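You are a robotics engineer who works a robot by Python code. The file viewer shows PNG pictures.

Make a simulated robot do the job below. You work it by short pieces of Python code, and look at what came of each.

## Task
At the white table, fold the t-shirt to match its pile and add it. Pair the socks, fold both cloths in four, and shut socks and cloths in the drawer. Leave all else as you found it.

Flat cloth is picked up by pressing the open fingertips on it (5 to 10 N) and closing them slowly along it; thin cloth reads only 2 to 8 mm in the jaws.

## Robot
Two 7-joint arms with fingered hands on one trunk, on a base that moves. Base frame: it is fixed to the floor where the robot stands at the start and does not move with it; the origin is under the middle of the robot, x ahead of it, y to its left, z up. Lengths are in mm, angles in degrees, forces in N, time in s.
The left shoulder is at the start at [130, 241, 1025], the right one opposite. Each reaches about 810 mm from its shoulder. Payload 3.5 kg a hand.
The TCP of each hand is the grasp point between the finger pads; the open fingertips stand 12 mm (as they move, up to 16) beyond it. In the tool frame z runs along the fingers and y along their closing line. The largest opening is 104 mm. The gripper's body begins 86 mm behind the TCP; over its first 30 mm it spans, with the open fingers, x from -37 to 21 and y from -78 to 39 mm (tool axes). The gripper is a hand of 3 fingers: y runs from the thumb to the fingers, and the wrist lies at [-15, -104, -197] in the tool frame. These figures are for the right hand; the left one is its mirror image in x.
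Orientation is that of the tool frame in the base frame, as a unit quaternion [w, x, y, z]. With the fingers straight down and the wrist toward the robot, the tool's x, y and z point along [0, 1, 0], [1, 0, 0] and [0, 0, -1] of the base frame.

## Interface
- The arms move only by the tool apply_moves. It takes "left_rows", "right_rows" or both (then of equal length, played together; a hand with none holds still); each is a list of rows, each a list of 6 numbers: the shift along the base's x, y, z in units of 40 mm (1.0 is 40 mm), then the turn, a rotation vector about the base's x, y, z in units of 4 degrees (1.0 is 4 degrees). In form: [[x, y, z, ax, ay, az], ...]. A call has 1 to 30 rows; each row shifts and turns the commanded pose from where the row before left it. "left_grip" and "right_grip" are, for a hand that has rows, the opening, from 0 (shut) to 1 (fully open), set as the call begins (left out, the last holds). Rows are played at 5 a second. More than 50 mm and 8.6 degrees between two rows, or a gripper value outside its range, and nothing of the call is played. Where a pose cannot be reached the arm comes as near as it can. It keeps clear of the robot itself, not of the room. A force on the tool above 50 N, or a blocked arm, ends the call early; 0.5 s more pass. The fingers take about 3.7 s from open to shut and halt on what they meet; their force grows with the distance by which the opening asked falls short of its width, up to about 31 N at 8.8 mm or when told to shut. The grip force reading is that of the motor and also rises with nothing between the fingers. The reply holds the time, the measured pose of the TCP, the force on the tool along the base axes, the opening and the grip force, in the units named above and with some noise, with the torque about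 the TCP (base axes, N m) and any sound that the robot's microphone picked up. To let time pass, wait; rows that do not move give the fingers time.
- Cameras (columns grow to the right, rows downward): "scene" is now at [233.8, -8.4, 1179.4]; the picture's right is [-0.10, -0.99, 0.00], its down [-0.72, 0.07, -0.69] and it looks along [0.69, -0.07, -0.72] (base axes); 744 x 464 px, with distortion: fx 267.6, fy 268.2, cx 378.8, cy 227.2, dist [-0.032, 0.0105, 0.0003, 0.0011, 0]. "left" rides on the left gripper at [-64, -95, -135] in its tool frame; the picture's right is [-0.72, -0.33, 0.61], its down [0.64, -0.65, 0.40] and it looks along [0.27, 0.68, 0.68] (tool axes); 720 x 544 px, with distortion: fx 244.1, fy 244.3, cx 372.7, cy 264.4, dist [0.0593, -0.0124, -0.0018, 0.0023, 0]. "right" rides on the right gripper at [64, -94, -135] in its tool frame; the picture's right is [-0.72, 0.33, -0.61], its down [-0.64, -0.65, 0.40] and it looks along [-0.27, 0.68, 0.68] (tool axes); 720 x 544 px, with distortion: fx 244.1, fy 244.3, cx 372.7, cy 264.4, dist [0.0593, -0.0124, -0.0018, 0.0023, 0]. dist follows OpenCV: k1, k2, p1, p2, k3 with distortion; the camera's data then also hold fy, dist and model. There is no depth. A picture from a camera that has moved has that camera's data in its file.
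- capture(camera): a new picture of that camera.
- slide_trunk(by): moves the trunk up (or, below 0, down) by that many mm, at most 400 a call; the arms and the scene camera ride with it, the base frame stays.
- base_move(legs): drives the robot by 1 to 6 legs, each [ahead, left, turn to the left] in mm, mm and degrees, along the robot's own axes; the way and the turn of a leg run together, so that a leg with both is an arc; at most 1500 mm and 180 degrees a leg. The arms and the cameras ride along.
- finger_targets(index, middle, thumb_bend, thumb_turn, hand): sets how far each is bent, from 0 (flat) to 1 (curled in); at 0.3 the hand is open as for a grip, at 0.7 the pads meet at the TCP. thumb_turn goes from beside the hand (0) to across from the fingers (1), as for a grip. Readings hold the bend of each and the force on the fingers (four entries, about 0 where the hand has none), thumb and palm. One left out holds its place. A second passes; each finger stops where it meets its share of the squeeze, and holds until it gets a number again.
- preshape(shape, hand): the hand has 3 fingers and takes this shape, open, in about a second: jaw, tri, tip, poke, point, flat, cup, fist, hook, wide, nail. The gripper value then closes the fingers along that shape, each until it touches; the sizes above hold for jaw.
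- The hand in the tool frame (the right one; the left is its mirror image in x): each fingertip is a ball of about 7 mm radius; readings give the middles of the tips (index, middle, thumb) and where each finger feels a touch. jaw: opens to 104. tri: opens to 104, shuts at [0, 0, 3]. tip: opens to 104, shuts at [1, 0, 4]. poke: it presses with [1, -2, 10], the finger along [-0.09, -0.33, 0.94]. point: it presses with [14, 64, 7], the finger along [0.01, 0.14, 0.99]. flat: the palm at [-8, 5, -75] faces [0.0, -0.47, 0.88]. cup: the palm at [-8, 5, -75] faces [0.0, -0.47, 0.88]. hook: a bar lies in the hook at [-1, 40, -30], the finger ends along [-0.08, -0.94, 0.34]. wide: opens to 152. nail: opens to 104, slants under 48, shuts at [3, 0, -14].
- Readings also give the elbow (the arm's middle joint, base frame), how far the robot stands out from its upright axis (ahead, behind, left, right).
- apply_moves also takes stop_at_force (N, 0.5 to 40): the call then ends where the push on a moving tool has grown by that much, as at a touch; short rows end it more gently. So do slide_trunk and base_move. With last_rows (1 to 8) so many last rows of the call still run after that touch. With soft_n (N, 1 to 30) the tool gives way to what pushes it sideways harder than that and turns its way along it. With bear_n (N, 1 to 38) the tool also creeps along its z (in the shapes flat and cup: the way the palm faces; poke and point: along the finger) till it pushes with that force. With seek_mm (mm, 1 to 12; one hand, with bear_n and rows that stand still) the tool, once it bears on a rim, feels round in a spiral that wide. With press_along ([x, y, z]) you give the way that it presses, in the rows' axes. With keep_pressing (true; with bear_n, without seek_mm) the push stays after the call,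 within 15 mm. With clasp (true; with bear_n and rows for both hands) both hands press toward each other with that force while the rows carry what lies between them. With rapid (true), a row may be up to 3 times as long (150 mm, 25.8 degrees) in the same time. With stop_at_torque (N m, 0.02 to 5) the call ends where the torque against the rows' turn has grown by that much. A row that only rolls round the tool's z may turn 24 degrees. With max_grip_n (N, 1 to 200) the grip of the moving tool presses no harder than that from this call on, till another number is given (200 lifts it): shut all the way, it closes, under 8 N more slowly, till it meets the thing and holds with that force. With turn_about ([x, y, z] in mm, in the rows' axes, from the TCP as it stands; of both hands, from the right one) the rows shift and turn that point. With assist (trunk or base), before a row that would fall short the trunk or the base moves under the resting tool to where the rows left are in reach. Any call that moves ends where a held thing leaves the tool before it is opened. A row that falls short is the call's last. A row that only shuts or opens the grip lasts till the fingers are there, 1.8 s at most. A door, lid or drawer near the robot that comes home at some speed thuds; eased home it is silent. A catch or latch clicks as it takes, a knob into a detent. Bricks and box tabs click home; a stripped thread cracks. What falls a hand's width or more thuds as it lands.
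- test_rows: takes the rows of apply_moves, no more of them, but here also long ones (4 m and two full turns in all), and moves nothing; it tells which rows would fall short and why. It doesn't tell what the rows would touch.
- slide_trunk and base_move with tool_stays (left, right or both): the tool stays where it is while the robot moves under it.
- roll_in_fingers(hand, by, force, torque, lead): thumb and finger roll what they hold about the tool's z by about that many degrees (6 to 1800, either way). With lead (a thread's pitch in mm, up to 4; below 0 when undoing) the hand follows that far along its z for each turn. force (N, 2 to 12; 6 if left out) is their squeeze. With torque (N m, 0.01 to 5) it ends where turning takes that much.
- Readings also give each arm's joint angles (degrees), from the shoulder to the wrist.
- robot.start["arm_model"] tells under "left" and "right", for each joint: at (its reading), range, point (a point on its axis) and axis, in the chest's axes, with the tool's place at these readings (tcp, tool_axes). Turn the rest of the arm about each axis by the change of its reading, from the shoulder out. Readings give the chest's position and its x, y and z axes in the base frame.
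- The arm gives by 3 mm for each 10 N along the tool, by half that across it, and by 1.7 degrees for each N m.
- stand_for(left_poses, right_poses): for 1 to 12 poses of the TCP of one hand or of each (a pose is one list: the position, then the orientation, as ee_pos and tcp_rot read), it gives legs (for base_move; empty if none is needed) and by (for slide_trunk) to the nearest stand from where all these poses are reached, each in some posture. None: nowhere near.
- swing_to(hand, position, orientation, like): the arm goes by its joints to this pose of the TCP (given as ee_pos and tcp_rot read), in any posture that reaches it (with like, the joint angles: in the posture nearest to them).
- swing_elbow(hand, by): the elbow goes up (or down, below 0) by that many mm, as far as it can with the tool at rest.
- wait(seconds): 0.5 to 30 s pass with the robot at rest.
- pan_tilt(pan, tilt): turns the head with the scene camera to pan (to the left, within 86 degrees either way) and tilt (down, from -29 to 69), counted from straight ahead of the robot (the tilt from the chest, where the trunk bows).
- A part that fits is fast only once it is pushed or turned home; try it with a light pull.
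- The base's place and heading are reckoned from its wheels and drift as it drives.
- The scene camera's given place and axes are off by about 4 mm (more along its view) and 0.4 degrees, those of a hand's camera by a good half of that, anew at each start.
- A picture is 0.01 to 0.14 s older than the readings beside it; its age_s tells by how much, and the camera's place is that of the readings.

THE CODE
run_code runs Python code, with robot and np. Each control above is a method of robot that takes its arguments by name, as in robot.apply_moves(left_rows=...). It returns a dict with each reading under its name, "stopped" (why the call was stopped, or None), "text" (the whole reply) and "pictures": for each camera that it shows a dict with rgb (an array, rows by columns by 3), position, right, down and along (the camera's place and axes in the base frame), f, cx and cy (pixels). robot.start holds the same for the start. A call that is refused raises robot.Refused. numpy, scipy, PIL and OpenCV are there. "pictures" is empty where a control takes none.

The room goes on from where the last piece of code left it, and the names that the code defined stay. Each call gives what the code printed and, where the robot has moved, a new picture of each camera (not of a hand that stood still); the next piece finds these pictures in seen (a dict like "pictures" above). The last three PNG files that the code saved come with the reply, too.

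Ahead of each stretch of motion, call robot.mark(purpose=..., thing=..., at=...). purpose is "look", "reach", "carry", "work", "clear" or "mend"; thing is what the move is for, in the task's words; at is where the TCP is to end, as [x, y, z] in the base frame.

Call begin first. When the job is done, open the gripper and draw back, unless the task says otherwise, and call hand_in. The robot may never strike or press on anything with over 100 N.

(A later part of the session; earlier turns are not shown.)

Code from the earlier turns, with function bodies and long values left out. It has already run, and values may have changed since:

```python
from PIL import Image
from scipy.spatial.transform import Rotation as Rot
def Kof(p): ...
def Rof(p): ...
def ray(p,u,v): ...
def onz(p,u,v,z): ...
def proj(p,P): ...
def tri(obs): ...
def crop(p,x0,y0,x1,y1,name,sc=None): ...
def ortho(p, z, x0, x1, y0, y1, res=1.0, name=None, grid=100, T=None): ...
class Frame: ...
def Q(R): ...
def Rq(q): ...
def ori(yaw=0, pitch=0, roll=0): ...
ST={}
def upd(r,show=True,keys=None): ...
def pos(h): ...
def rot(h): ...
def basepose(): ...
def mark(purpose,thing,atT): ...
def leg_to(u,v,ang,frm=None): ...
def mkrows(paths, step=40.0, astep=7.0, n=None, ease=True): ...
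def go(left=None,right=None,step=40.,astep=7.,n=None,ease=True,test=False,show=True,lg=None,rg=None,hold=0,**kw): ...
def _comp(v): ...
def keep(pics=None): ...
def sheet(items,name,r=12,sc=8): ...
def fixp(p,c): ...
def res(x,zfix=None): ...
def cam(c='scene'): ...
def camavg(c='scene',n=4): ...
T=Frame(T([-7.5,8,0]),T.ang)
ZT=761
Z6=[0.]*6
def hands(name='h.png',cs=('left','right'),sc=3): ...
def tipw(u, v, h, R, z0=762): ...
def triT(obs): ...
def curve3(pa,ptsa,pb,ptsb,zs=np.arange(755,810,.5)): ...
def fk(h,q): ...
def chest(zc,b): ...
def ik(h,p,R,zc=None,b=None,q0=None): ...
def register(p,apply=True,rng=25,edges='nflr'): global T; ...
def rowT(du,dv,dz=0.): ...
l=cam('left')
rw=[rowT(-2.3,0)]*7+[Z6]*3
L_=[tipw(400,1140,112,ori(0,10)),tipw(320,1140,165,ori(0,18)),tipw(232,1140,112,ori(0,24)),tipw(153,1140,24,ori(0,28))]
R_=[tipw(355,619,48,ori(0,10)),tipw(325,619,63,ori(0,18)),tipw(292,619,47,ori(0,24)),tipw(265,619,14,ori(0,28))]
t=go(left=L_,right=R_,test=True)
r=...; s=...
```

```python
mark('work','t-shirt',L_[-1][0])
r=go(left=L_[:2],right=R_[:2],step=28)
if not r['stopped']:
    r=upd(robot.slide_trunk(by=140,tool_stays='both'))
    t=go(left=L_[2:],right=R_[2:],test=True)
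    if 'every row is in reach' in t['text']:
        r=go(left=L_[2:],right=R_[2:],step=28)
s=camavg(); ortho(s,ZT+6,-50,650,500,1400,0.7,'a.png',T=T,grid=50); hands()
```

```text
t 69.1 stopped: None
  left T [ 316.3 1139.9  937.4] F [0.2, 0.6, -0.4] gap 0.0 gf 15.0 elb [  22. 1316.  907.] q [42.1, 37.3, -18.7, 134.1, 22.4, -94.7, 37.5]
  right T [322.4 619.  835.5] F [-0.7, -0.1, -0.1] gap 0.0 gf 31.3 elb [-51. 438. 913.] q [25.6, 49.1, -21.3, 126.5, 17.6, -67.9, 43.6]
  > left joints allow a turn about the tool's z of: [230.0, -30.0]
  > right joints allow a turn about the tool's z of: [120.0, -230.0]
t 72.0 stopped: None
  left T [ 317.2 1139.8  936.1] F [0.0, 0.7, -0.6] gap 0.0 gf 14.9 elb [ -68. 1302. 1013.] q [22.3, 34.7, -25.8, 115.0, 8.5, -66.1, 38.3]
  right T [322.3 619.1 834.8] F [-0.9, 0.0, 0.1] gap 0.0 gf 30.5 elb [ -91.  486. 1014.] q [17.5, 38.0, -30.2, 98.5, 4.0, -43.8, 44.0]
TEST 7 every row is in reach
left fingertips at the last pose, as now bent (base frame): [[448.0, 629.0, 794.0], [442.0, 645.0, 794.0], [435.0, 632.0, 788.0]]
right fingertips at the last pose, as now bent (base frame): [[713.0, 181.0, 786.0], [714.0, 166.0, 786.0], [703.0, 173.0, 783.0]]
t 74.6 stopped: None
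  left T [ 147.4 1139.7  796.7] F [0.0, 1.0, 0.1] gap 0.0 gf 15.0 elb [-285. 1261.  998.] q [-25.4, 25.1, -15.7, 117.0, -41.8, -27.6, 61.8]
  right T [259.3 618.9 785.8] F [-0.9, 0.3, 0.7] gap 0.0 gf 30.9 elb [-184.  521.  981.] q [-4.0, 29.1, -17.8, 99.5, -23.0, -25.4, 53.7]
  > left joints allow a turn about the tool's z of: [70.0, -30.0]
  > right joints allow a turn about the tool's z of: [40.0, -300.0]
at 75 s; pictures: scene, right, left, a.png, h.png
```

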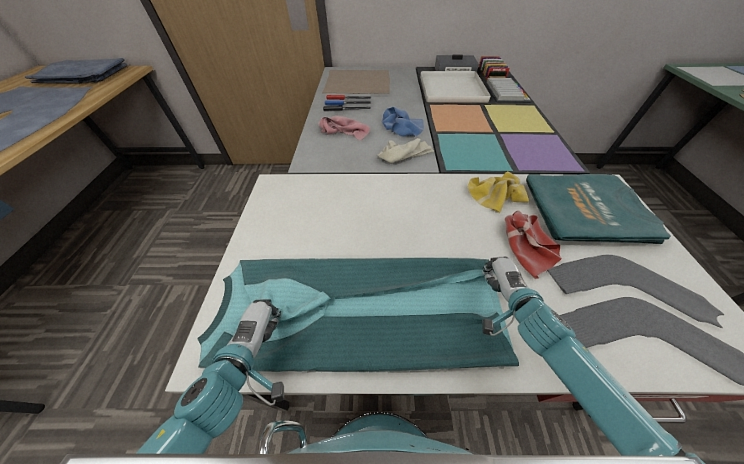

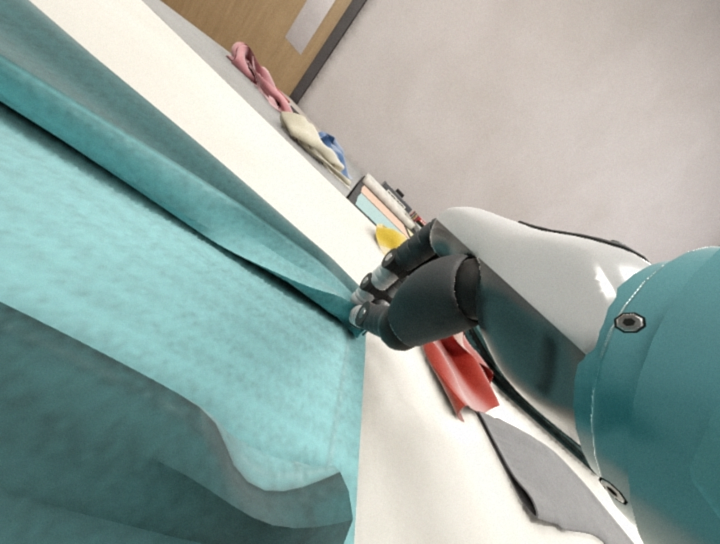

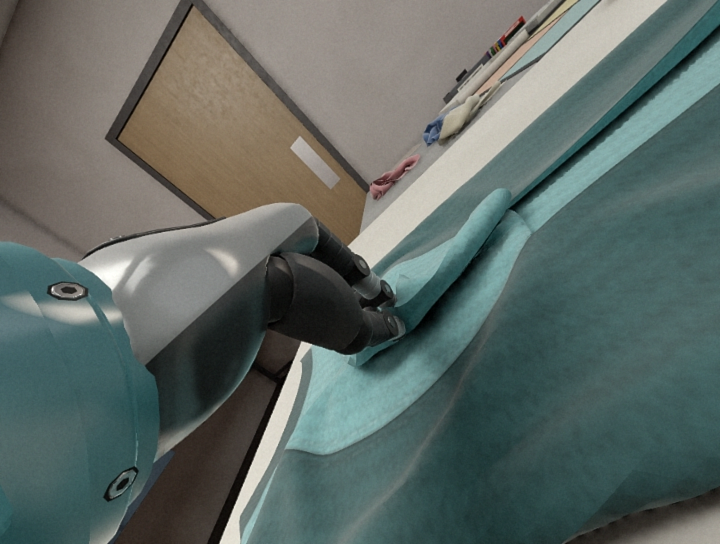

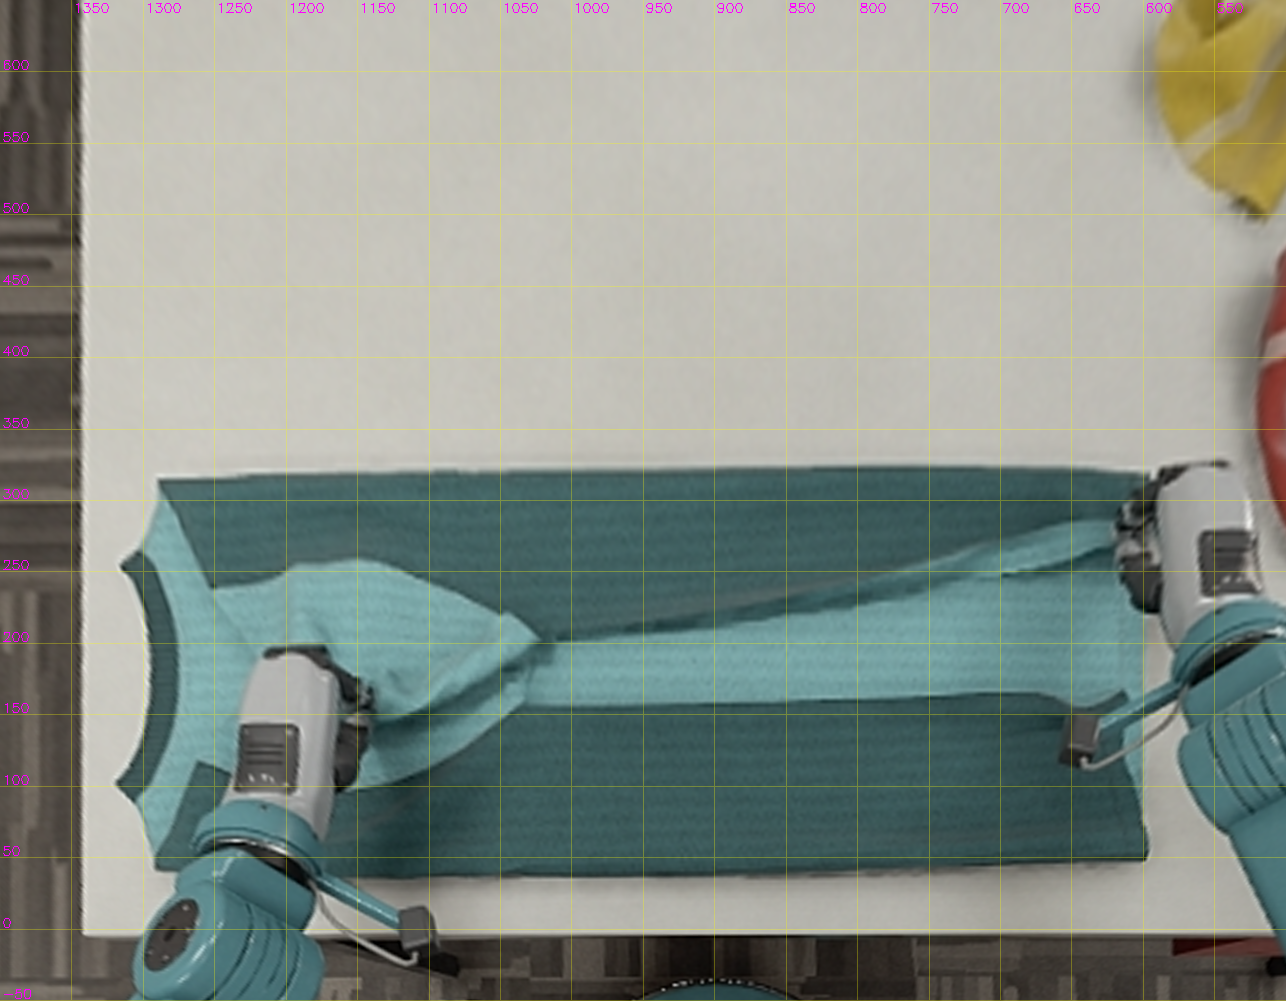

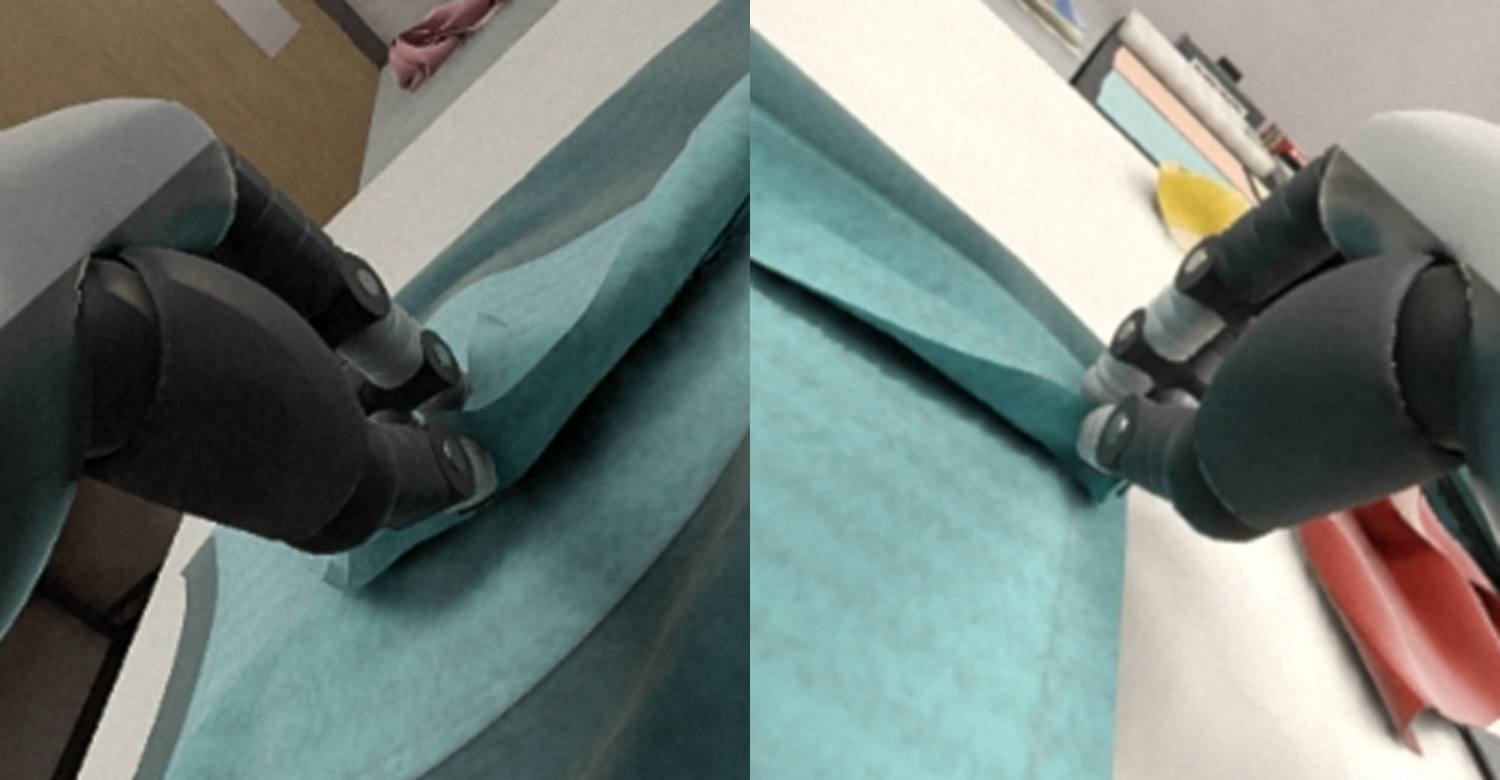

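```python
pl,pr=pos('left'),pos('right')
mark('clear','t-shirt',pr+[-70,0,90])
upd(robot.apply_moves(left_rows=[Z6]*2,right_rows=[Z6]*2,left_grip=.22,right_grip=.22),False)
L_=[(pl+[-25,0,1],ori(0,16)),(pl+[-52,0,5],ori(0,10)),(pl+[-65,30,90],ori(0,0))]
R_=[(pr+[-22,0,1],ori(0,16)),(pr+[-45,0,4],ori(0,10)),(pr+[-60,10,100],ori(0,0))]
go(left=L_,right=R_,test=True)
r=go(left=L_,right=R_,step=28)
s=camavg(); ortho(s,ZT+6,-50,650,500,1400,0.7,'a.png',T=T,grid=50)
```

```text
TEST 7 left hand would fall short: row 7 (row 7: joint 4 at its end (1 is at the shoulder); short by 16.0 mm and 1.0 degrees; the last pose is in reach with the trunk moved by 50.0 mm; with assist the robot looks for a place from which the rows are in reach)
left fingertips at the last pose, as now bent (base frame): [[392.0, 644.0, 882.0], [386.0, 660.0, 882.0], [354.0, 638.0, 883.0]]
right fingertips at the last pose, as now bent (base frame): [[663.0, 175.0, 883.0], [669.0, 159.0, 883.0], [628.0, 157.0, 883.0]]
t 78.4 stopped: None
  left T [  83.5 1164.9  870.3] F [-0.1, 0.2, 0.4] gap 24.1 gf 0.1 elb [-230. 1369. 1061.] q [-21.2, 50.5, -14.2, 143.8, 5.9, -69.9, 49.7]
  right T [198.9 628.1 886.5] F [-0.3, 0.3, 0.1] gap 23.0 gf 0.0 elb [-120.  437. 1050.] q [11.1, 50.1, -25.7, 126.6, 22.1, -73.8, 45.0]
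  > left hand out of reach, approached as far as the arm can: row 8 (row 8: joint 4 at its end (1 is at the shoulder); short by 17.0 mm and 1.0 degrees)
  > left joints allow a turn about the tool's z of: [290.0, 0.0]
  > right joints allow a turn about the tool's z of: [80.0, -230.0]
at 78 s; pictures: scene, right, left, a.png
```

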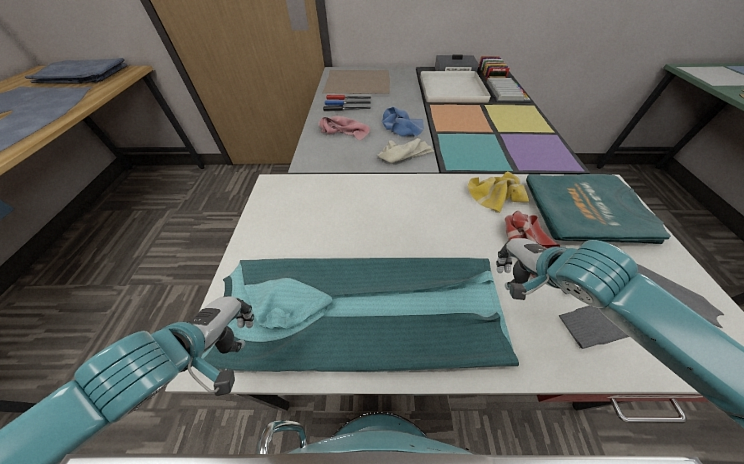

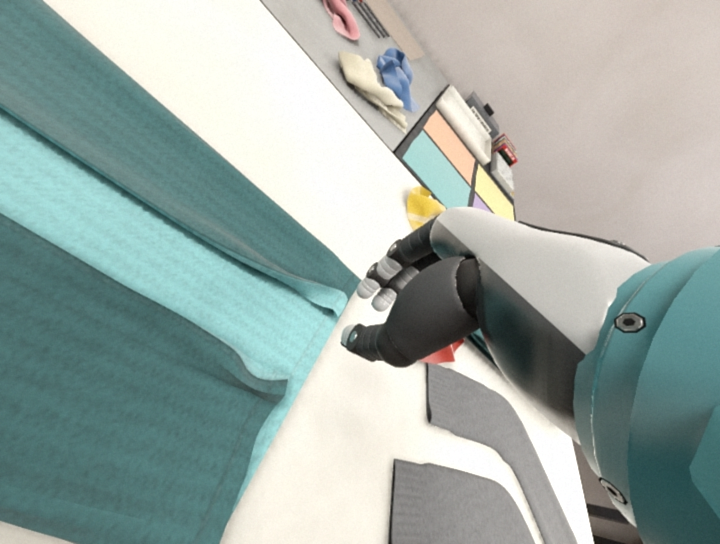

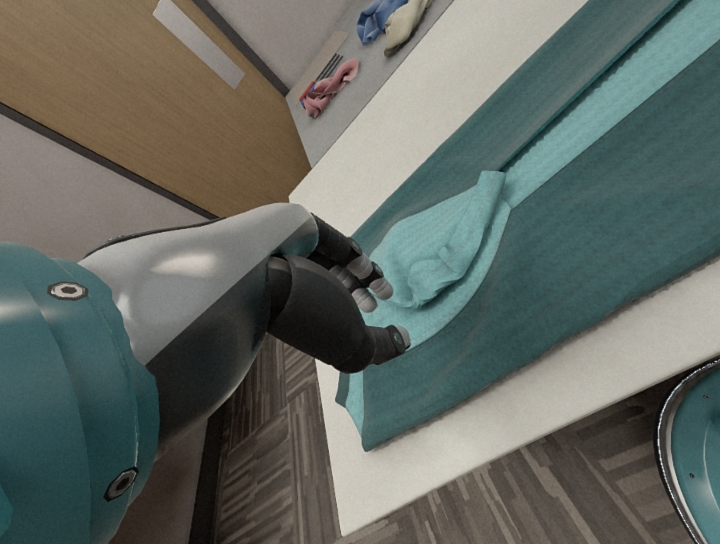

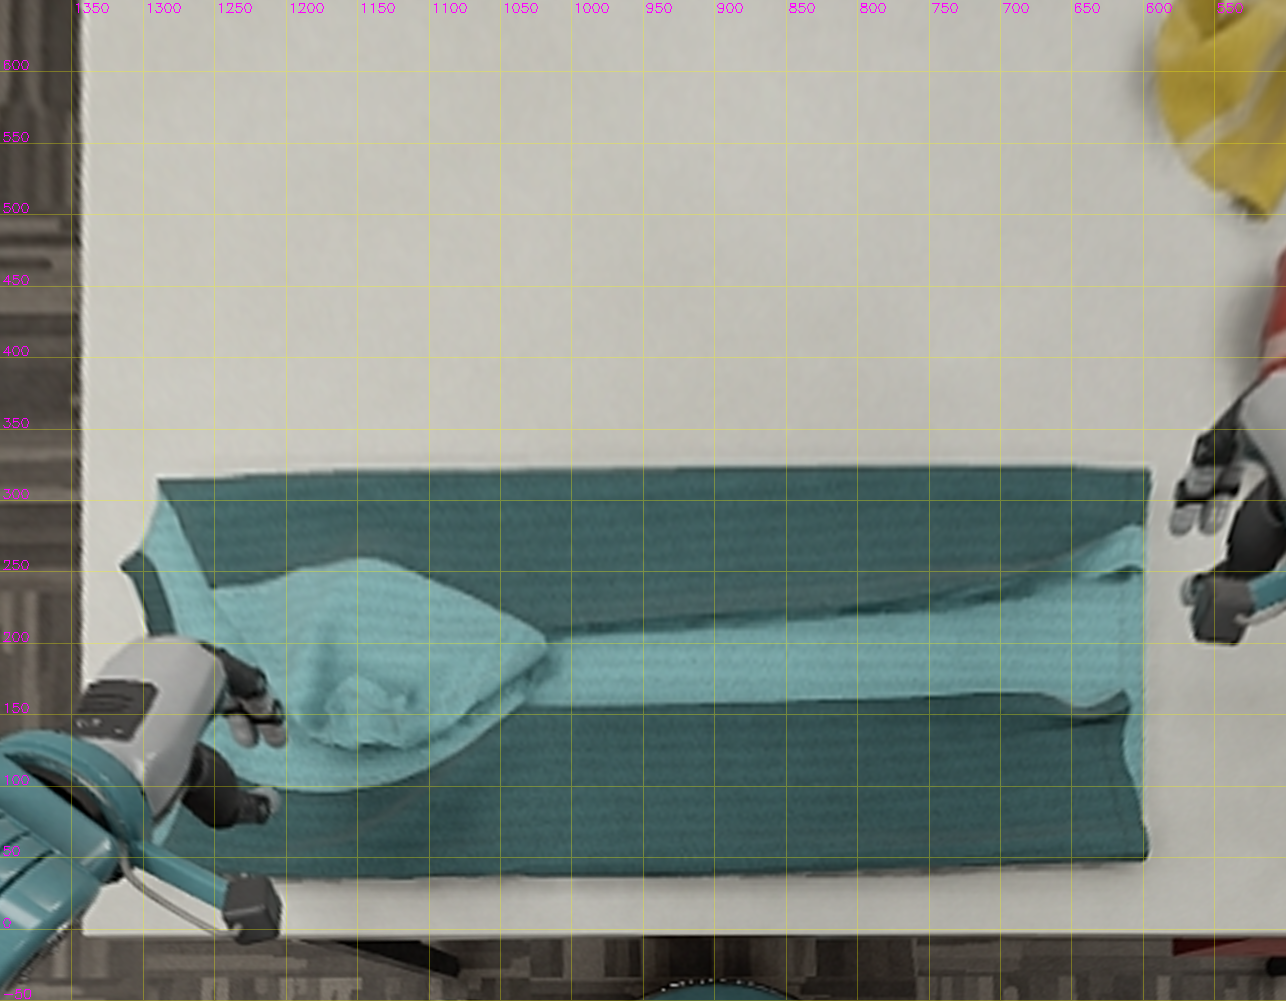

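```python
l=camavg('left')
crop(l,360,150,560,340,'a.png',6); crop(s,225,260,345,350,'b.png',11)
```

```text
at 78 s; pictures: a.png, b.png
```

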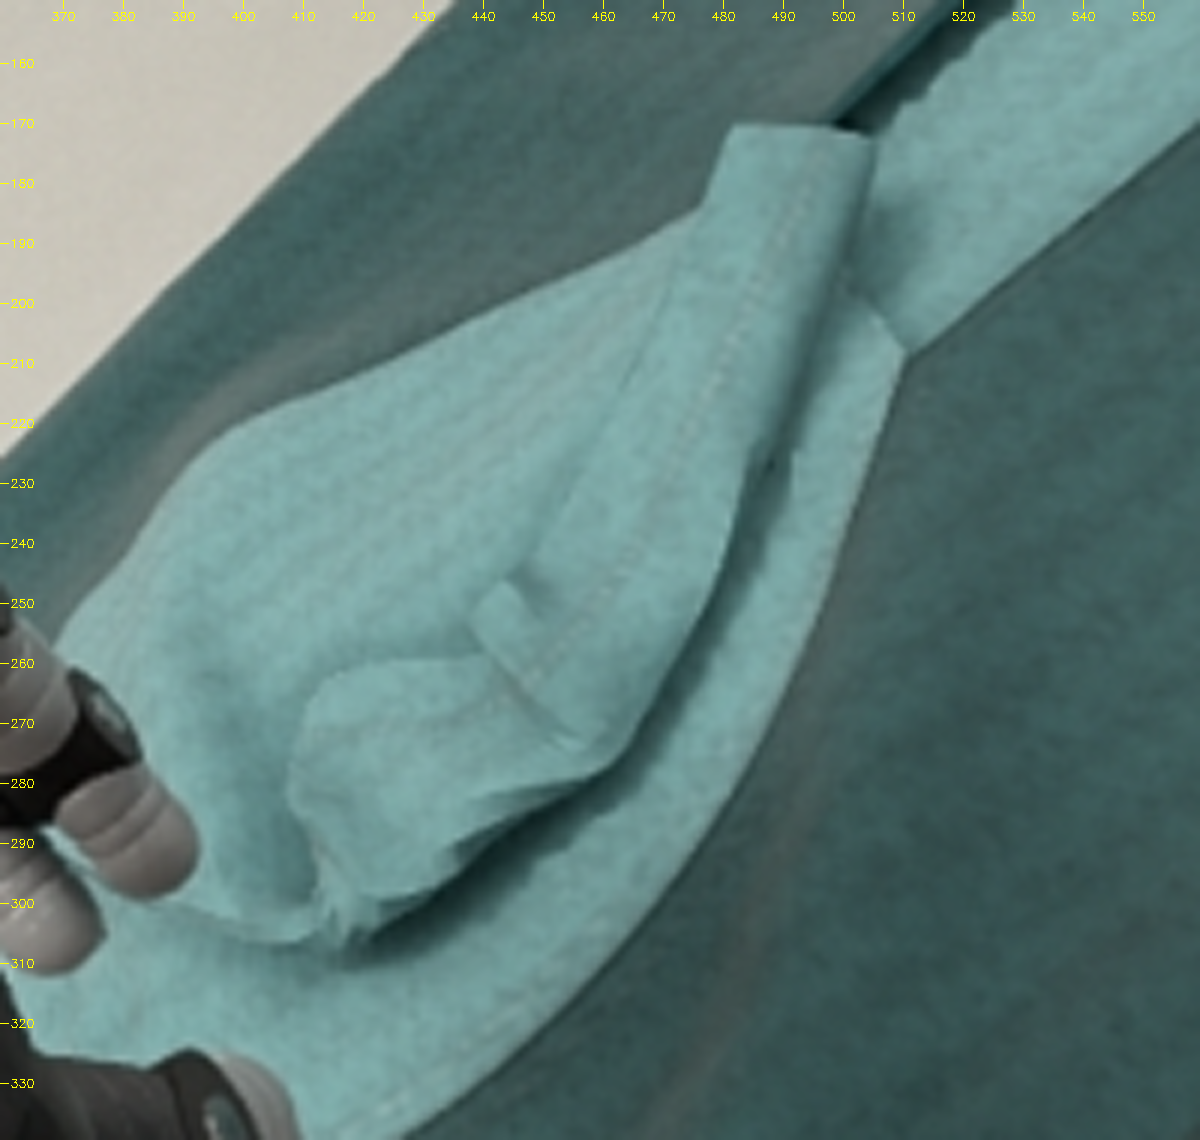

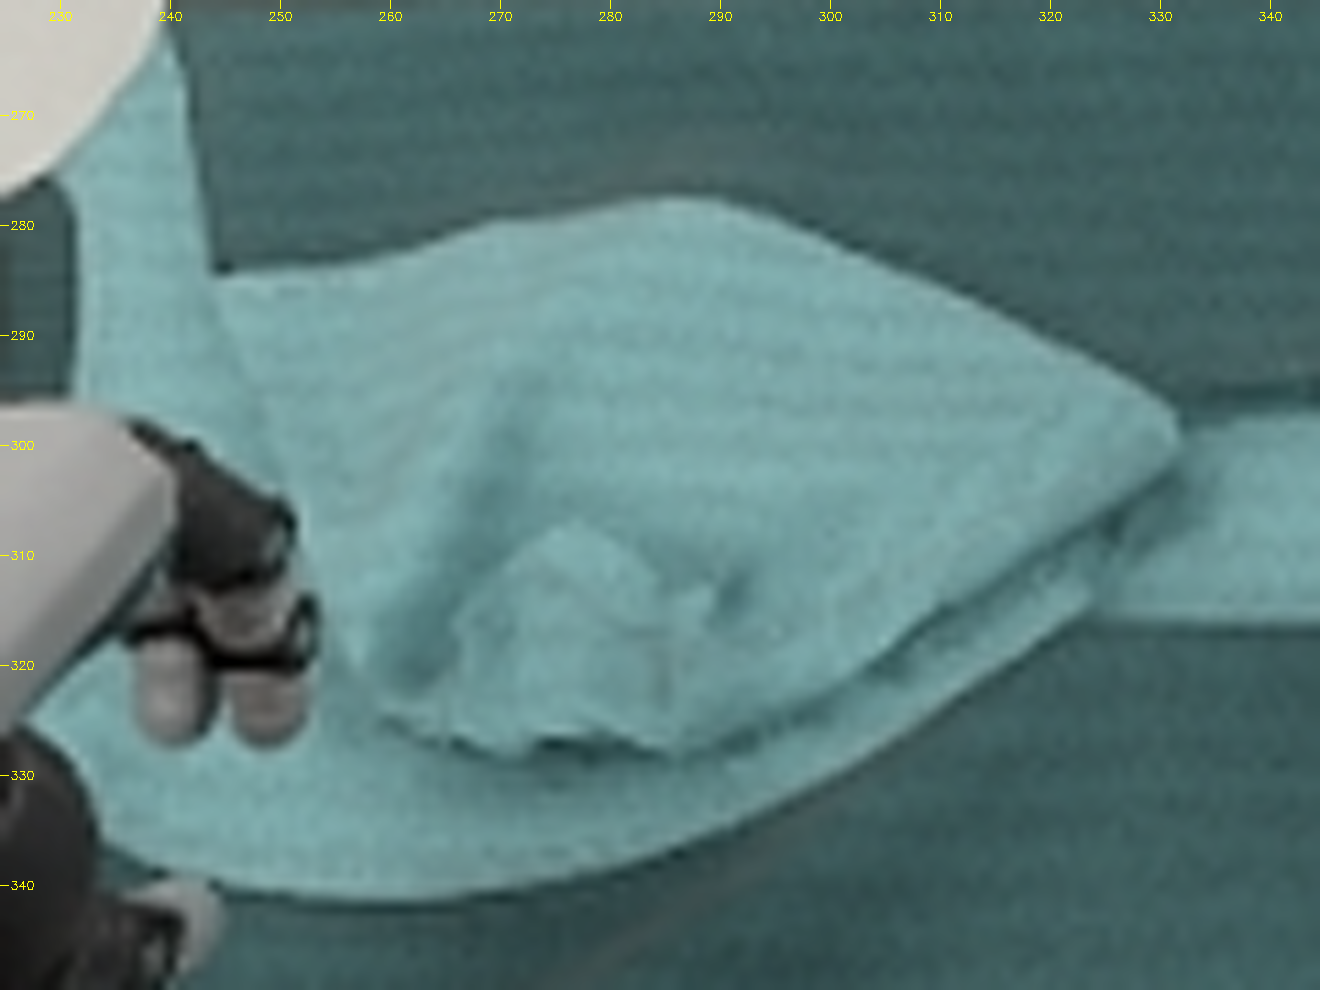

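```python
print('tip',triT([(l,414,262.5),(s,276.5,307)]))
print('pleat',triT([(l,444,246.5),(s,289.5,312)]))
print('fold pt',triT([(l,459,277),(s,285.5,327.5)]))
print('left crumple',triT([(l,417,305),(s,268,327)]))
print('underarm',triT([(l,505,172.5),(s,332,301)]))
print('shoulder pt',triT([(l,397,221),(s,287,277.5)]))
```

```text
tip (array([ 168.8, 1143.3,  788.2]), [0.3, 0.3])
pleat (array([ 153.6, 1106.7,  795.6]), [0.5, 0.5])
fold pt (array([ 124.3, 1114.9,  778.3]), [0.3, 0.3])
left crumple (array([ 131.4, 1166. ,  767.1]), [5.6, 5.6])
underarm (array([ 186.5, 1013.2,  785.2]), [0.2, 0.2])
shoulder pt (array([ 247.2, 1133.6,  787.1]), [2.4, 2.4])
at 78 s; pictures: none, as the robot has not moved
```

```python
def curchest():
    return T.inv(ST['chest position']), T.R.T@np.array(ST['chest axes']).T
def hyp(w,zc,b):
    c,Rc=chest(zc,b); c0,R0c=curchest(); M=R0c@Rc.T
    return (c0+M@(np.array(w[0],float)-c),M@w[1])
def testpath(L,Rr,zc=None,b=None,short=True):
    a={}
    for h,ws in(('left',L),('right',Rr)):
        if ws is None: continue
        p,Rm=pos(h),rot(h); rows=[]
        for w in ws:
            if zc is not None: w=hyp(w,zc,b)
            rows.append(np.r_[T.R@(np.array(w[0])-p)/40,T.R@np.degrees(Rot.from_matrix(w[1]@Rm.T).as_rotvec())/4].tolist()); p,Rm=np.array(w[0]),w[1]
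        a[h+'_rows']=rows
    t=robot.test_rows(**a)['text']
    return ' | '.join(x[:170] for x in t.split('\n') if 'fingertips' not in x) if short else t
print(curchest(),chest(ST['chest position'][2],basepose()))
def Hpath(far,v0,v1,n=6,h0=0,h1=None):
    h1=(v1-v0)+h0 if h1 is None else h1
    F=[([305,v,773+h],ori()) for v,h in zip(np.linspace(v0,v1,n),np.linspace(h0,h1,n))]
    N=[([66,v,773+h],ori()) for v,h in zip(np.linspace(v0,v1,n),np.linspace(h0,h1,n))]
    return (F,N) if far=='left' else (N,F)
for far in('left','right'):
  for ur,zc in((-280,1170),(-320,1130),(-250,1200)):
    for y0 in(-180,-120):
        print(far,ur,zc,y0,testpath(*Hpath(far,612,960),zc,[ur,612-y0,0]))
```

```text
(array([-186.87205009,  900.11955004, 1251.3       ]), array([[ 9.95534925e-01, -2.80499085e-04,  9.39585376e-02],
       [ 2.53082207e-04,  1.00005701e+00,  5.66220558e-05],
       [-9.39000000e-02,  0.00000000e+00,  9.95600000e-01]])) (array([-188.23915384,  900.36548108, 1251.3       ]), array([[ 9.96145526e-01,  1.51690192e-03,  8.77028460e-02],
       [-1.51105680e-03,  9.99998850e-01, -1.33036769e-04],
       [-8.77029469e-02,  0.00000000e+00,  9.96146672e-01]]))
left -280 1170 -180 left hand would fall short: row 1 (row 1: joint 2 at its end (1 is at the shoulder); short by 39.0 mm and 0.0 degrees; another posture of the arm reaches the last pose; w
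left -280 1170 -120 right hand would fall short: row 3, 4, 5, 6 (row 3: the arm would meet the robot's body; short by 74.0 mm and 0.0 degrees; no clear posture reaches the last pose from her
left -320 1130 -180 left hand would fall short: row 1, 2 (row 1: joint 2 at its end (1 is at the shoulder); short by 44.0 mm and 0.0 degrees; another posture of the arm reaches the last pose
left -320 1130 -120 right hand would fall short: row 6 (row 6: joint 2 at its end (1 is at the shoulder); short by 36.0 mm and 1.0 degrees; no clear posture reaches the last pose from here; 
left -250 1200 -180 left hand would fall short: row 1 (row 1: joint 2 at its end (1 is at the shoulder); short by 36.0 mm and 0.0 degrees; another posture of the arm reaches the last pose; w | right hand would fall short: row 3, 4, 5, 6 (row 3: the arm would meet the robot's body; short by 72.0 mm and 0.0 degrees; another posture of the arm reaches the last pos
left -250 1200 -120 right hand would fall short: row 2, 3, 4, 5, 6 (row 2: the arm would meet the robot's body; short by 32.0 mm and 0.0 degrees; no clear posture reaches the last pose from 
right -280 1170 -180 left hand would fall short: row 1, 2, 3, 4, 5, 6 (row 1: the arm would meet the robot's body; short by 233.0 mm and 1.0 degrees; the last pose is in reach with the trunk  | right hand would fall short: row 6 (row 6: joint 2 at its end (1 is at the shoulder); short by 22.0 mm and 0.0 degrees; no clear posture reaches the last pose from here; 
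right -280 1170 -120 left hand would fall short: row 2, 3, 4, 5, 6 (row 2: the arm would meet the robot's body; short by 5.0 mm and 0.0 degrees; the last pose is in reach with the trunk moved | right hand would fall short: row 6 (row 6: joint 2 at its end (1 is at the shoulder); short by 96.0 mm and 0.0 degrees; no clear posture reaches the last pose from here; 
right -320 1130 -180 left hand would fall short: row 1 (row 1: joint 4 at its end (1 is at the shoulder); short by 445.0 mm and 5.0 degrees; another posture of the arm reaches the last pose;  | right hand would fall short: row 6 (row 6: joint 2 at its end (1 is at the shoulder); short by 56.0 mm and 0.0 degrees; no clear posture reaches the last pose from here; 
right -320 1130 -120 left hand would fall short: row 1, 5 (row 1: joint 4 at its end (1 is at the shoulder); short by 386.0 mm and 6.0 degrees; another posture of the arm reaches the last pos | right hand would fall short: row 5, 6 (row 5: joint 2 at its end (1 is at the shoulder); short by 24.0 mm and 0.0 degrees; no clear posture reaches the last pose from her
right -250 1200 -180 left hand would fall short: row 1, 2, 3, 4, 5, 6 (row 1: the arm would meet the robot's body; short by 248.0 mm and 1.0 degrees; the last pose is in reach with the trunk 
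right -250 1200 -120 left hand would fall short: row 1, 2, 3, 4, 5, 6 (row 1: the arm would meet the robot's body; short by 184.0 mm and 1.0 degrees; the last pose is in reach with the trunk  | right hand would fall short: row 6 (row 6: joint 2 at its end (1 is at the shoulder); short by 78.0 mm and 0.0 degrees; no clear posture reaches the last pose from here;
at 78 s; pictures: scene
```

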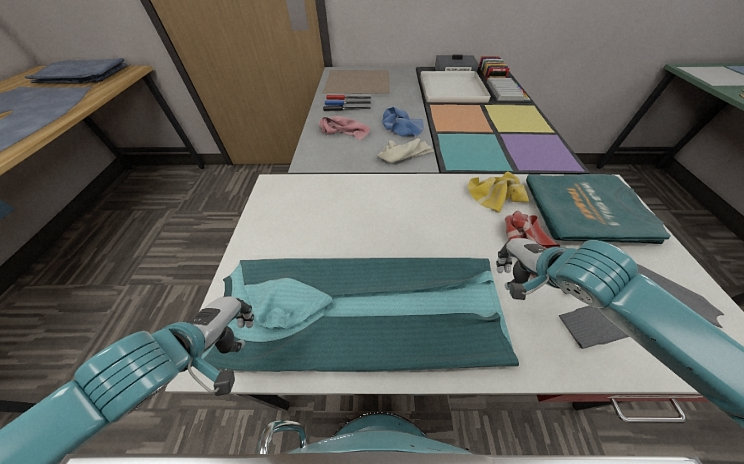

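```python
import re
def Hpath(v0,v1,h0,h1,yl,yr,n=6):
    vs=np.linspace(v0,v1,n); hs=np.linspace(h0,h1,n)
    F=[([301,v,773+h],ori(y)) for v,h,y in zip(vs,hs,np.linspace(*yl,n))]
    N=[([69,v,773+h],ori(y)) for v,h,y in zip(vs,hs,np.linspace(*yr,n))]
    return F,N
def tp(L,Rr,zc,b):
    # lead in through a neutral pose
    c=np.array([b[0],b[1],0]); Rz=Rot.from_euler('z',b[2],degrees=True)
    L0=[(c+Rz.apply([520,200,zc-330]),ori(b[2]-20))] if L else []; R0_=[(c+Rz.apply([430,-280,zc-330]),ori(b[2]+20))] if Rr else []
    t=testpath(L0+L if L else None,R0_+Rr if Rr else None,zc,b,short=False)
    return [m for m in re.findall(r'(left|right) hand would fall short: (row [\d, ]+)\(row \d+: ([^;]*); short by ([\d.]+)',t)]
for ur,zc in((-280,1170),(-320,1170),(-280,1230),(-340,1130)):
    for y0 in(-220,-180,-140):
        print(ur,zc,y0,'up',tp(*Hpath(618,960,0,325,(-45,-45),(45,45)),zc,[ur,618-y0,0]))
        print(ur,zc,y0,'dn',tp(*Hpath(960,1302,325,15,(-45,-45),(45,45)),zc,[ur,960-y0,0]))
```

```text
-280 1170 -220 up [('left', 'row 2 ', 'joint 2 at its end (1 is at the shoulder)', '42.0'), ('right', 'row 4, 5 ', 'joint 4 at its end (1 is at the shoulder)', '59.0')]
-280 1170 -220 dn [('left', 'row 2 ', 'joint 2 at its end (1 is at the shoulder)', '23.0'), ('right', 'row 3, 4, 5, 6, 7 ', 'joint 4 at its end (1 is at the shoulder)', '58.0')]
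-280 1170 -180 up [('left', 'row 2 ', 'joint 2 at its end (1 is at the shoulder)', '8.0')]
-280 1170 -180 dn [('right', 'row 2, 3, 4, 5 ', 'joint 4 at its end (1 is at the shoulder)', '126.0')]
-280 1170 -140 up []
-280 1170 -140 dn [('right', 'row 2, 3, 4 ', 'joint 4 at its end (1 is at the shoulder)', '158.0')]
-320 1170 -220 up [('left', 'row 2, 3 ', 'joint 2 at its end (1 is at the shoulder)', '73.0')]
-320 1170 -220 dn [('left', 'row 2, 3 ', 'joint 2 at its end (1 is at the shoulder)', '56.0')]
-320 1170 -180 up [('left', 'row 2, 3 ', 'joint 2 at its end (1 is at the shoulder)', '42.0')]
-320 1170 -180 dn [('left', 'row 2 ', 'joint 2 at its end (1 is at the shoulder)', '22.0')]
-320 1170 -140 up [('left', 'row 2 ', 'joint 2 at its end (1 is at the shoulder)', '16.0')]
-320 1170 -140 dn []
-280 1230 -220 up [('left', 'row 2, 3 ', 'joint 2 at its end (1 is at the shoulder)', '85.0')]
-280 1230 -220 dn [('left', 'row 2 ', 'joint 2 at its end (1 is at the shoulder)', '31.0'), ('right', 'row 3, 4 ', 'joint 4 at its end (1 is at the shoulder)', '55.0')]
-280 1230 -180 up [('left', 'row 2, 3 ', 'joint 2 at its end (1 is at the shoulder)', '55.0')]
-280 1230 -180 dn [('right', 'row 3 ', 'joint 4 at its end (1 is at the shoulder)', '70.0')]
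-280 1230 -140 up [('left', 'row 2 ', 'joint 2 at its end (1 is at the shoulder)', '27.0')]
-280 1230 -140 dn []
-340 1130 -220 up [('left', 'row 2, 3 ', 'joint 2 at its end (1 is at the shoulder)', '62.0')]
-340 1130 -220 dn [('left', 'row 2, 3 ', 'joint 2 at its end (1 is at the shoulder)', '69.0')]
-340 1130 -180 up [('left', 'row 2 ', 'joint 2 at its end (1 is at the shoulder)', '33.0')]
-340 1130 -180 dn [('left', 'row 2, 3 ', 'joint 2 at its end (1 is at the shoulder)', '37.0')]
-340 1130 -140 up [('left', 'row 2 ', 'joint 2 at its end (1 is at the shoulder)', '6.0')]
-340 1130 -140 dn [('left', 'row 2 ', 'joint 2 at its end (1 is at the shoulder)', '11.0')]
at 78 s; pictures: scene
```

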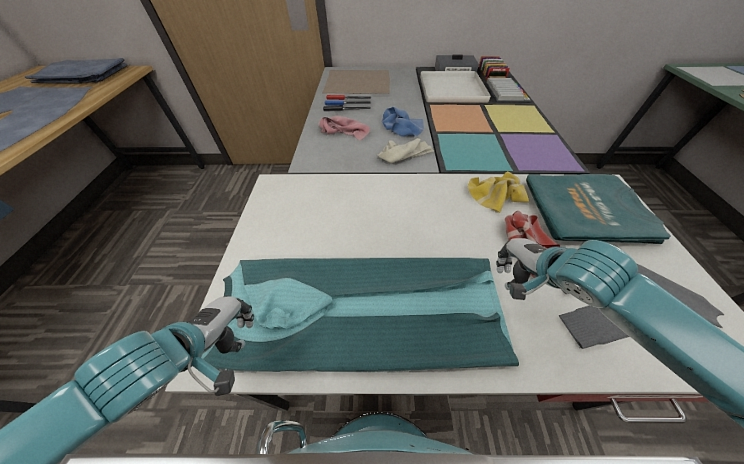

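```python
ur,zc,y0=-312,1170,-120
print(tp(*Hpath(618,960,0,320,(-45,-45),(45,45)),zc,[ur,618-y0,0]),tp(*Hpath(960,1302,320,15,(-45,-45),(45,45)),zc,[ur,960-y0,0]))
F,N=Hpath(618,960,0,320,(-45,-45),(45,45)); F2,N2=Hpath(960,620,320,320,(-45,-45),(45,45),8)
print(tp(F+F2,N+N2,zc,[ur,618-y0,0]))
mark('reach','t-shirt',[301,618,773])
r=upd(robot.base_move(legs=[leg_to(ur,618-y0,0)])); print(basepose())
L_=[([200,800,905],ori(-22)),([296,622,905],ori(-45))]; R_=[([90,540,900],ori(22)),([69,612,900],ori(45))]
t=go(left=L_,right=R_,test=True)
if 'every row is in reach' in t['text']:
    r=go(left=L_,right=R_,lg=.4,rg=.4)
    r=upd(robot.slide_trunk(by=-80))
s=camavg(); register(s)
l=cam('left'); rr=cam('right')
a=ortho(l,ZT+6,220,420,520,740,.33,T=T,grid=20); b=ortho(rr,ZT+6,-20,180,520,740,.33,T=T,grid=20)
Image.fromarray(np.hstack([a,b])).save('a.png')
```

```text
[] []
[]
t 80.2 stopped: None
  left T [  -7.2 1003.3  870.7] F [-0.7, 0.6, 0.3] gap 24.1 gf 0.0 elb [-321. 1208. 1060.] q [-21.2, 50.5, -14.2, 143.8, 5.9, -69.9, 49.7]
  right T [107.5 467.1 886.2] F [-0.1, -0.4, 0.1] gap 23.0 gf 0.1 elb [-213.  276. 1050.] q [11.1, 50.0, -25.7, 126.6, 22.0, -73.8, 45.0]
[-3.10110360e+02  7.39782252e+02  1.30878888e-02]
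TEST 15 every row is in reach
left fingertips at the last pose, as now bent (base frame): [[756.0, 172.0, 901.0], [763.0, 188.0, 901.0], [725.0, 195.0, 902.0]]
right fingertips at the last pose, as now bent (base frame): [[532.0, 128.0, 896.0], [547.0, 120.0, 896.0], [519.0, 91.0, 897.0]]
t 83.8 stopped: None
  left T [296.3 622.2 904.5] F [-0.7, -0.6, -0.6] gap 42.1 gf 0.1 elb [   3.  857. 1156.] q [72.6, -19.3, -58.5, 21.7, 52.4, -46.4, -10.3]
  right T [ 69.  612.1 899.7] F [1.5, -1.1, -0.5] gap 39.6 gf 0.1 elb [-157.  308. 1036.] q [25.7, 42.8, -42.8, 128.2, 39.0, -70.4, 13.1]
  > left joints allow a turn about the tool's z of: [0.0, -40.0]
  > right joints allow a turn about the tool's z of: [90.0, -120.0]
t 85.4 stopped: None
  left T [295.7 622.3 825.7] F [-0.6, -1.4, -0.9] gap 42.1 gf 0.0 elb [   7.  872. 1022.] q [63.3, -17.4, -38.0, 42.7, 25.9, -58.7, -7.7]
  right T [ 68.8 611.9 820.8] F [1.3, -0.4, -0.1] gap 39.6 gf 0.0 elb [-150.  304.  953.] q [25.5, 43.7, -41.7, 132.6, 36.6, -71.5, 14.5]
reg [-1.1   0.93  0.01] {'n': (20, -0.4), 'f': (26, -2.0), 'l': (32, -0.5), 'r': (17, -0.9)}
at 85 s; pictures: scene, right, left, a.png
```

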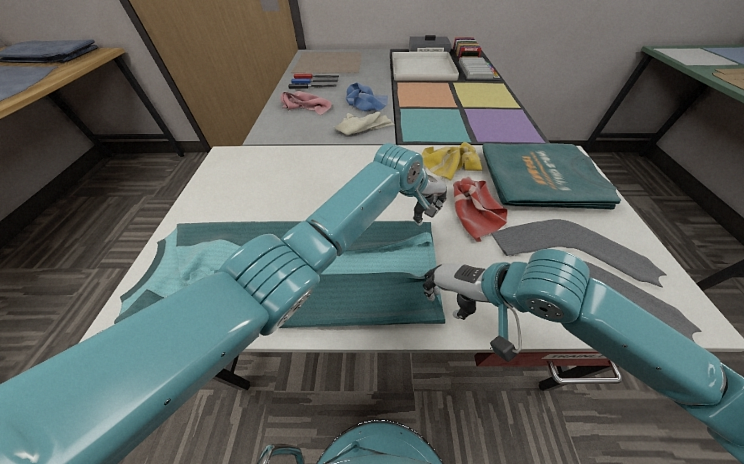

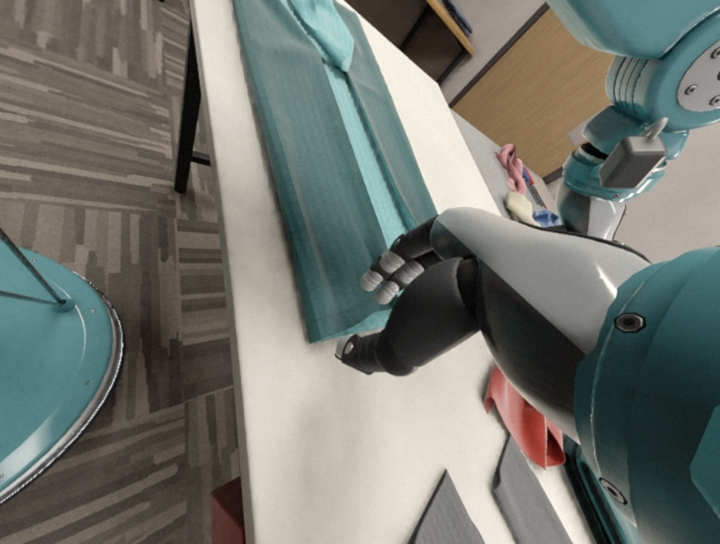

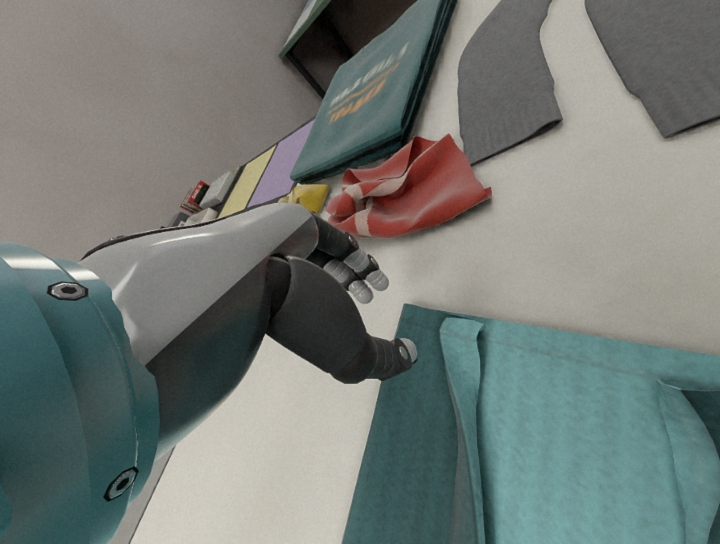

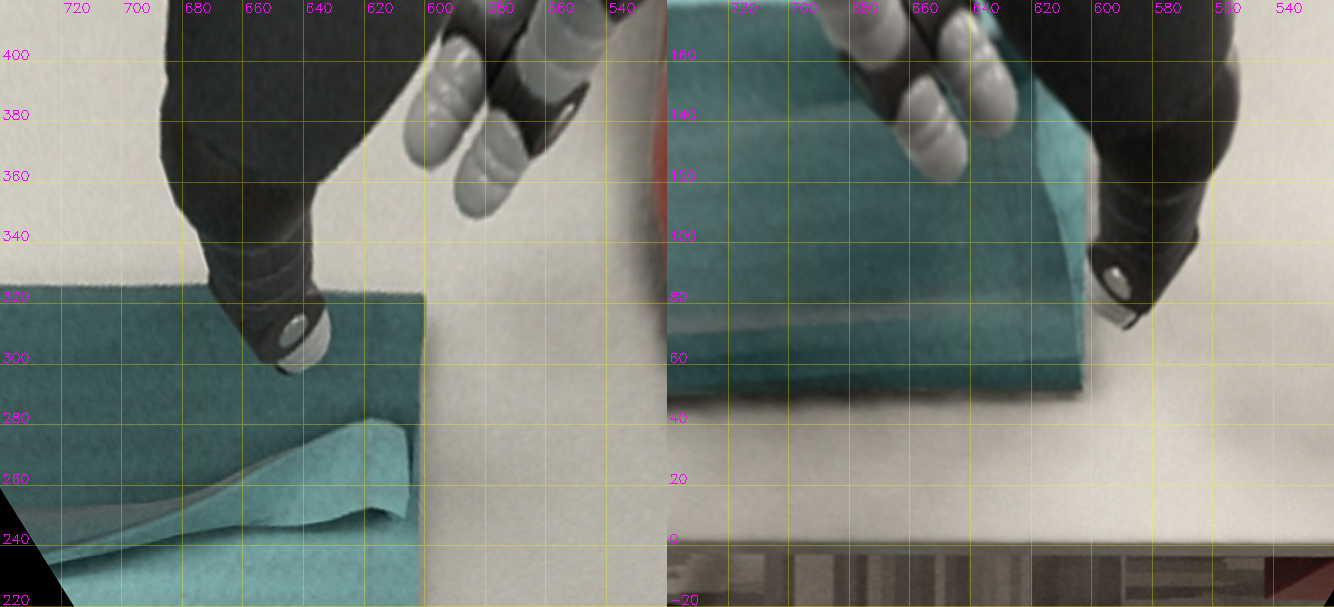

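```python
mark('work','t-shirt',[305,617,775])
go(left=[([305,617,780],ori(-45))],right=[([68,620,780],ori(45))],step=15,lg=.35,rg=.35,show=False)
upd(robot.apply_moves(left_rows=[Z6]*4,right_rows=[Z6]*4,bear_n=6))
r=upd(robot.apply_moves(left_rows=[rowT(-1.6,1.6)]*6+[Z6]*3,right_rows=[rowT(1.6,1.6)]*6+[Z6]*3,bear_n=6,left_grip=0,right_grip=0,max_grip_n=16))
print(r['left_fingertips'],r['right_fingertips'])
pl,pr=pos('left'),pos('right')
r=go(left=[(pl+[0,8,20],None),(pl+[0,45,60],None)],right=[(pr+[0,8,20],None),(pr+[0,45,60],None)],step=18)
print(r['left_fingertips'],r['right_fingertips'])
hands()
```

```text
t 87.7 stopped: None
  left T [302.9 618.3 776. ] F [-0.1, -1.0, 0.2] gap 34.6 gf 0.0 elb [  12.  836. 1067.] q [73.1, -23.8, -54.1, 11.4, 50.6, -39.3, -16.8]
  right T [ 68.7 619.8 775.5] F [0.6, -0.9, 1.6] gap 37.4 gf 0.1 elb [-163.  313.  939.] q [21.8, 41.4, -44.7, 126.8, 31.0, -65.2, 12.6]
  > left_mean force: [-0.54, -0.95, -0.05]
  > left hand out of reach, approached as far as the arm can: row 2 (row 2: joint 2 at its end (1 is at the shoulder); short by 0.0 mm and 0.0 degrees)
  > right_mean force: [0.94, -0.82, 0.85]
  > left joints allow a turn about the tool's z of: [0.0, 0.0]
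  > right joints allow a turn about the tool's z of: [100.0, -110.0]
t 90.0 stopped: None
  left T [293.7 625.9 774.8] F [-1.1, -2.3, 7.0] gap 0.0 gf 15.5 elb [  14.  878. 1029.] q [66.6, -14.8, -57.6, 32.7, 43.3, -45.8, -5.1]
  right T [ 77.7 630.4 774.8] F [0.9, -0.1, 4.2] gap 0.0 gf 16.1 elb [-155.  325.  933.] q [23.3, 38.7, -45.4, 124.5, 30.5, -65.9, 12.0]
  > left_mean force: [-0.06, -1.9, 5.97]
  > right_mean force: [0.88, 0.1, 5.55]
  > left joints allow a turn about the tool's z of: [0.0, -40.0]
  > right joints allow a turn about the tool's z of: [100.0, -110.0]
[[-4.0, 2.8, 4.4], [11.2, 4.2, 3.9], [0.4, -12.2, 4.1]] [[8.3, 1.3, 3.3], [-12.8, 2.4, 3.8], [-0.7, -12.2, 3.9]]
t 91.7 stopped: None
  left T [293.7 673.  830.9] F [-0.7, -1.1, -1.2] gap 0.0 gf 15.8 elb [  42.  963. 1045.] q [73.4, 2.3, -72.6, 58.6, 54.4, -53.0, 9.3]
  right T [ 77.3 674.5 832.1] F [0.8, -1.6, -0.5] gap 0.0 gf 16.4 elb [-114.  364.  925.] q [31.3, 30.2, -47.3, 129.6, 29.8, -81.3, 17.8]
  > left joints allow a turn about the tool's z of: [30.0, -70.0]
  > right joints allow a turn about the tool's z of: [70.0, -110.0]
[[-4.0, 2.8, 4.4], [11.2, 4.2, 3.9], [0.7, -12.9, 4.0]] [[8.5, -1.2, 3.1], [-11.7, 2.7, 3.4], [-1.3, -12.5, 5.2]]
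at 92 s; pictures: scene, right, left, h.png
```

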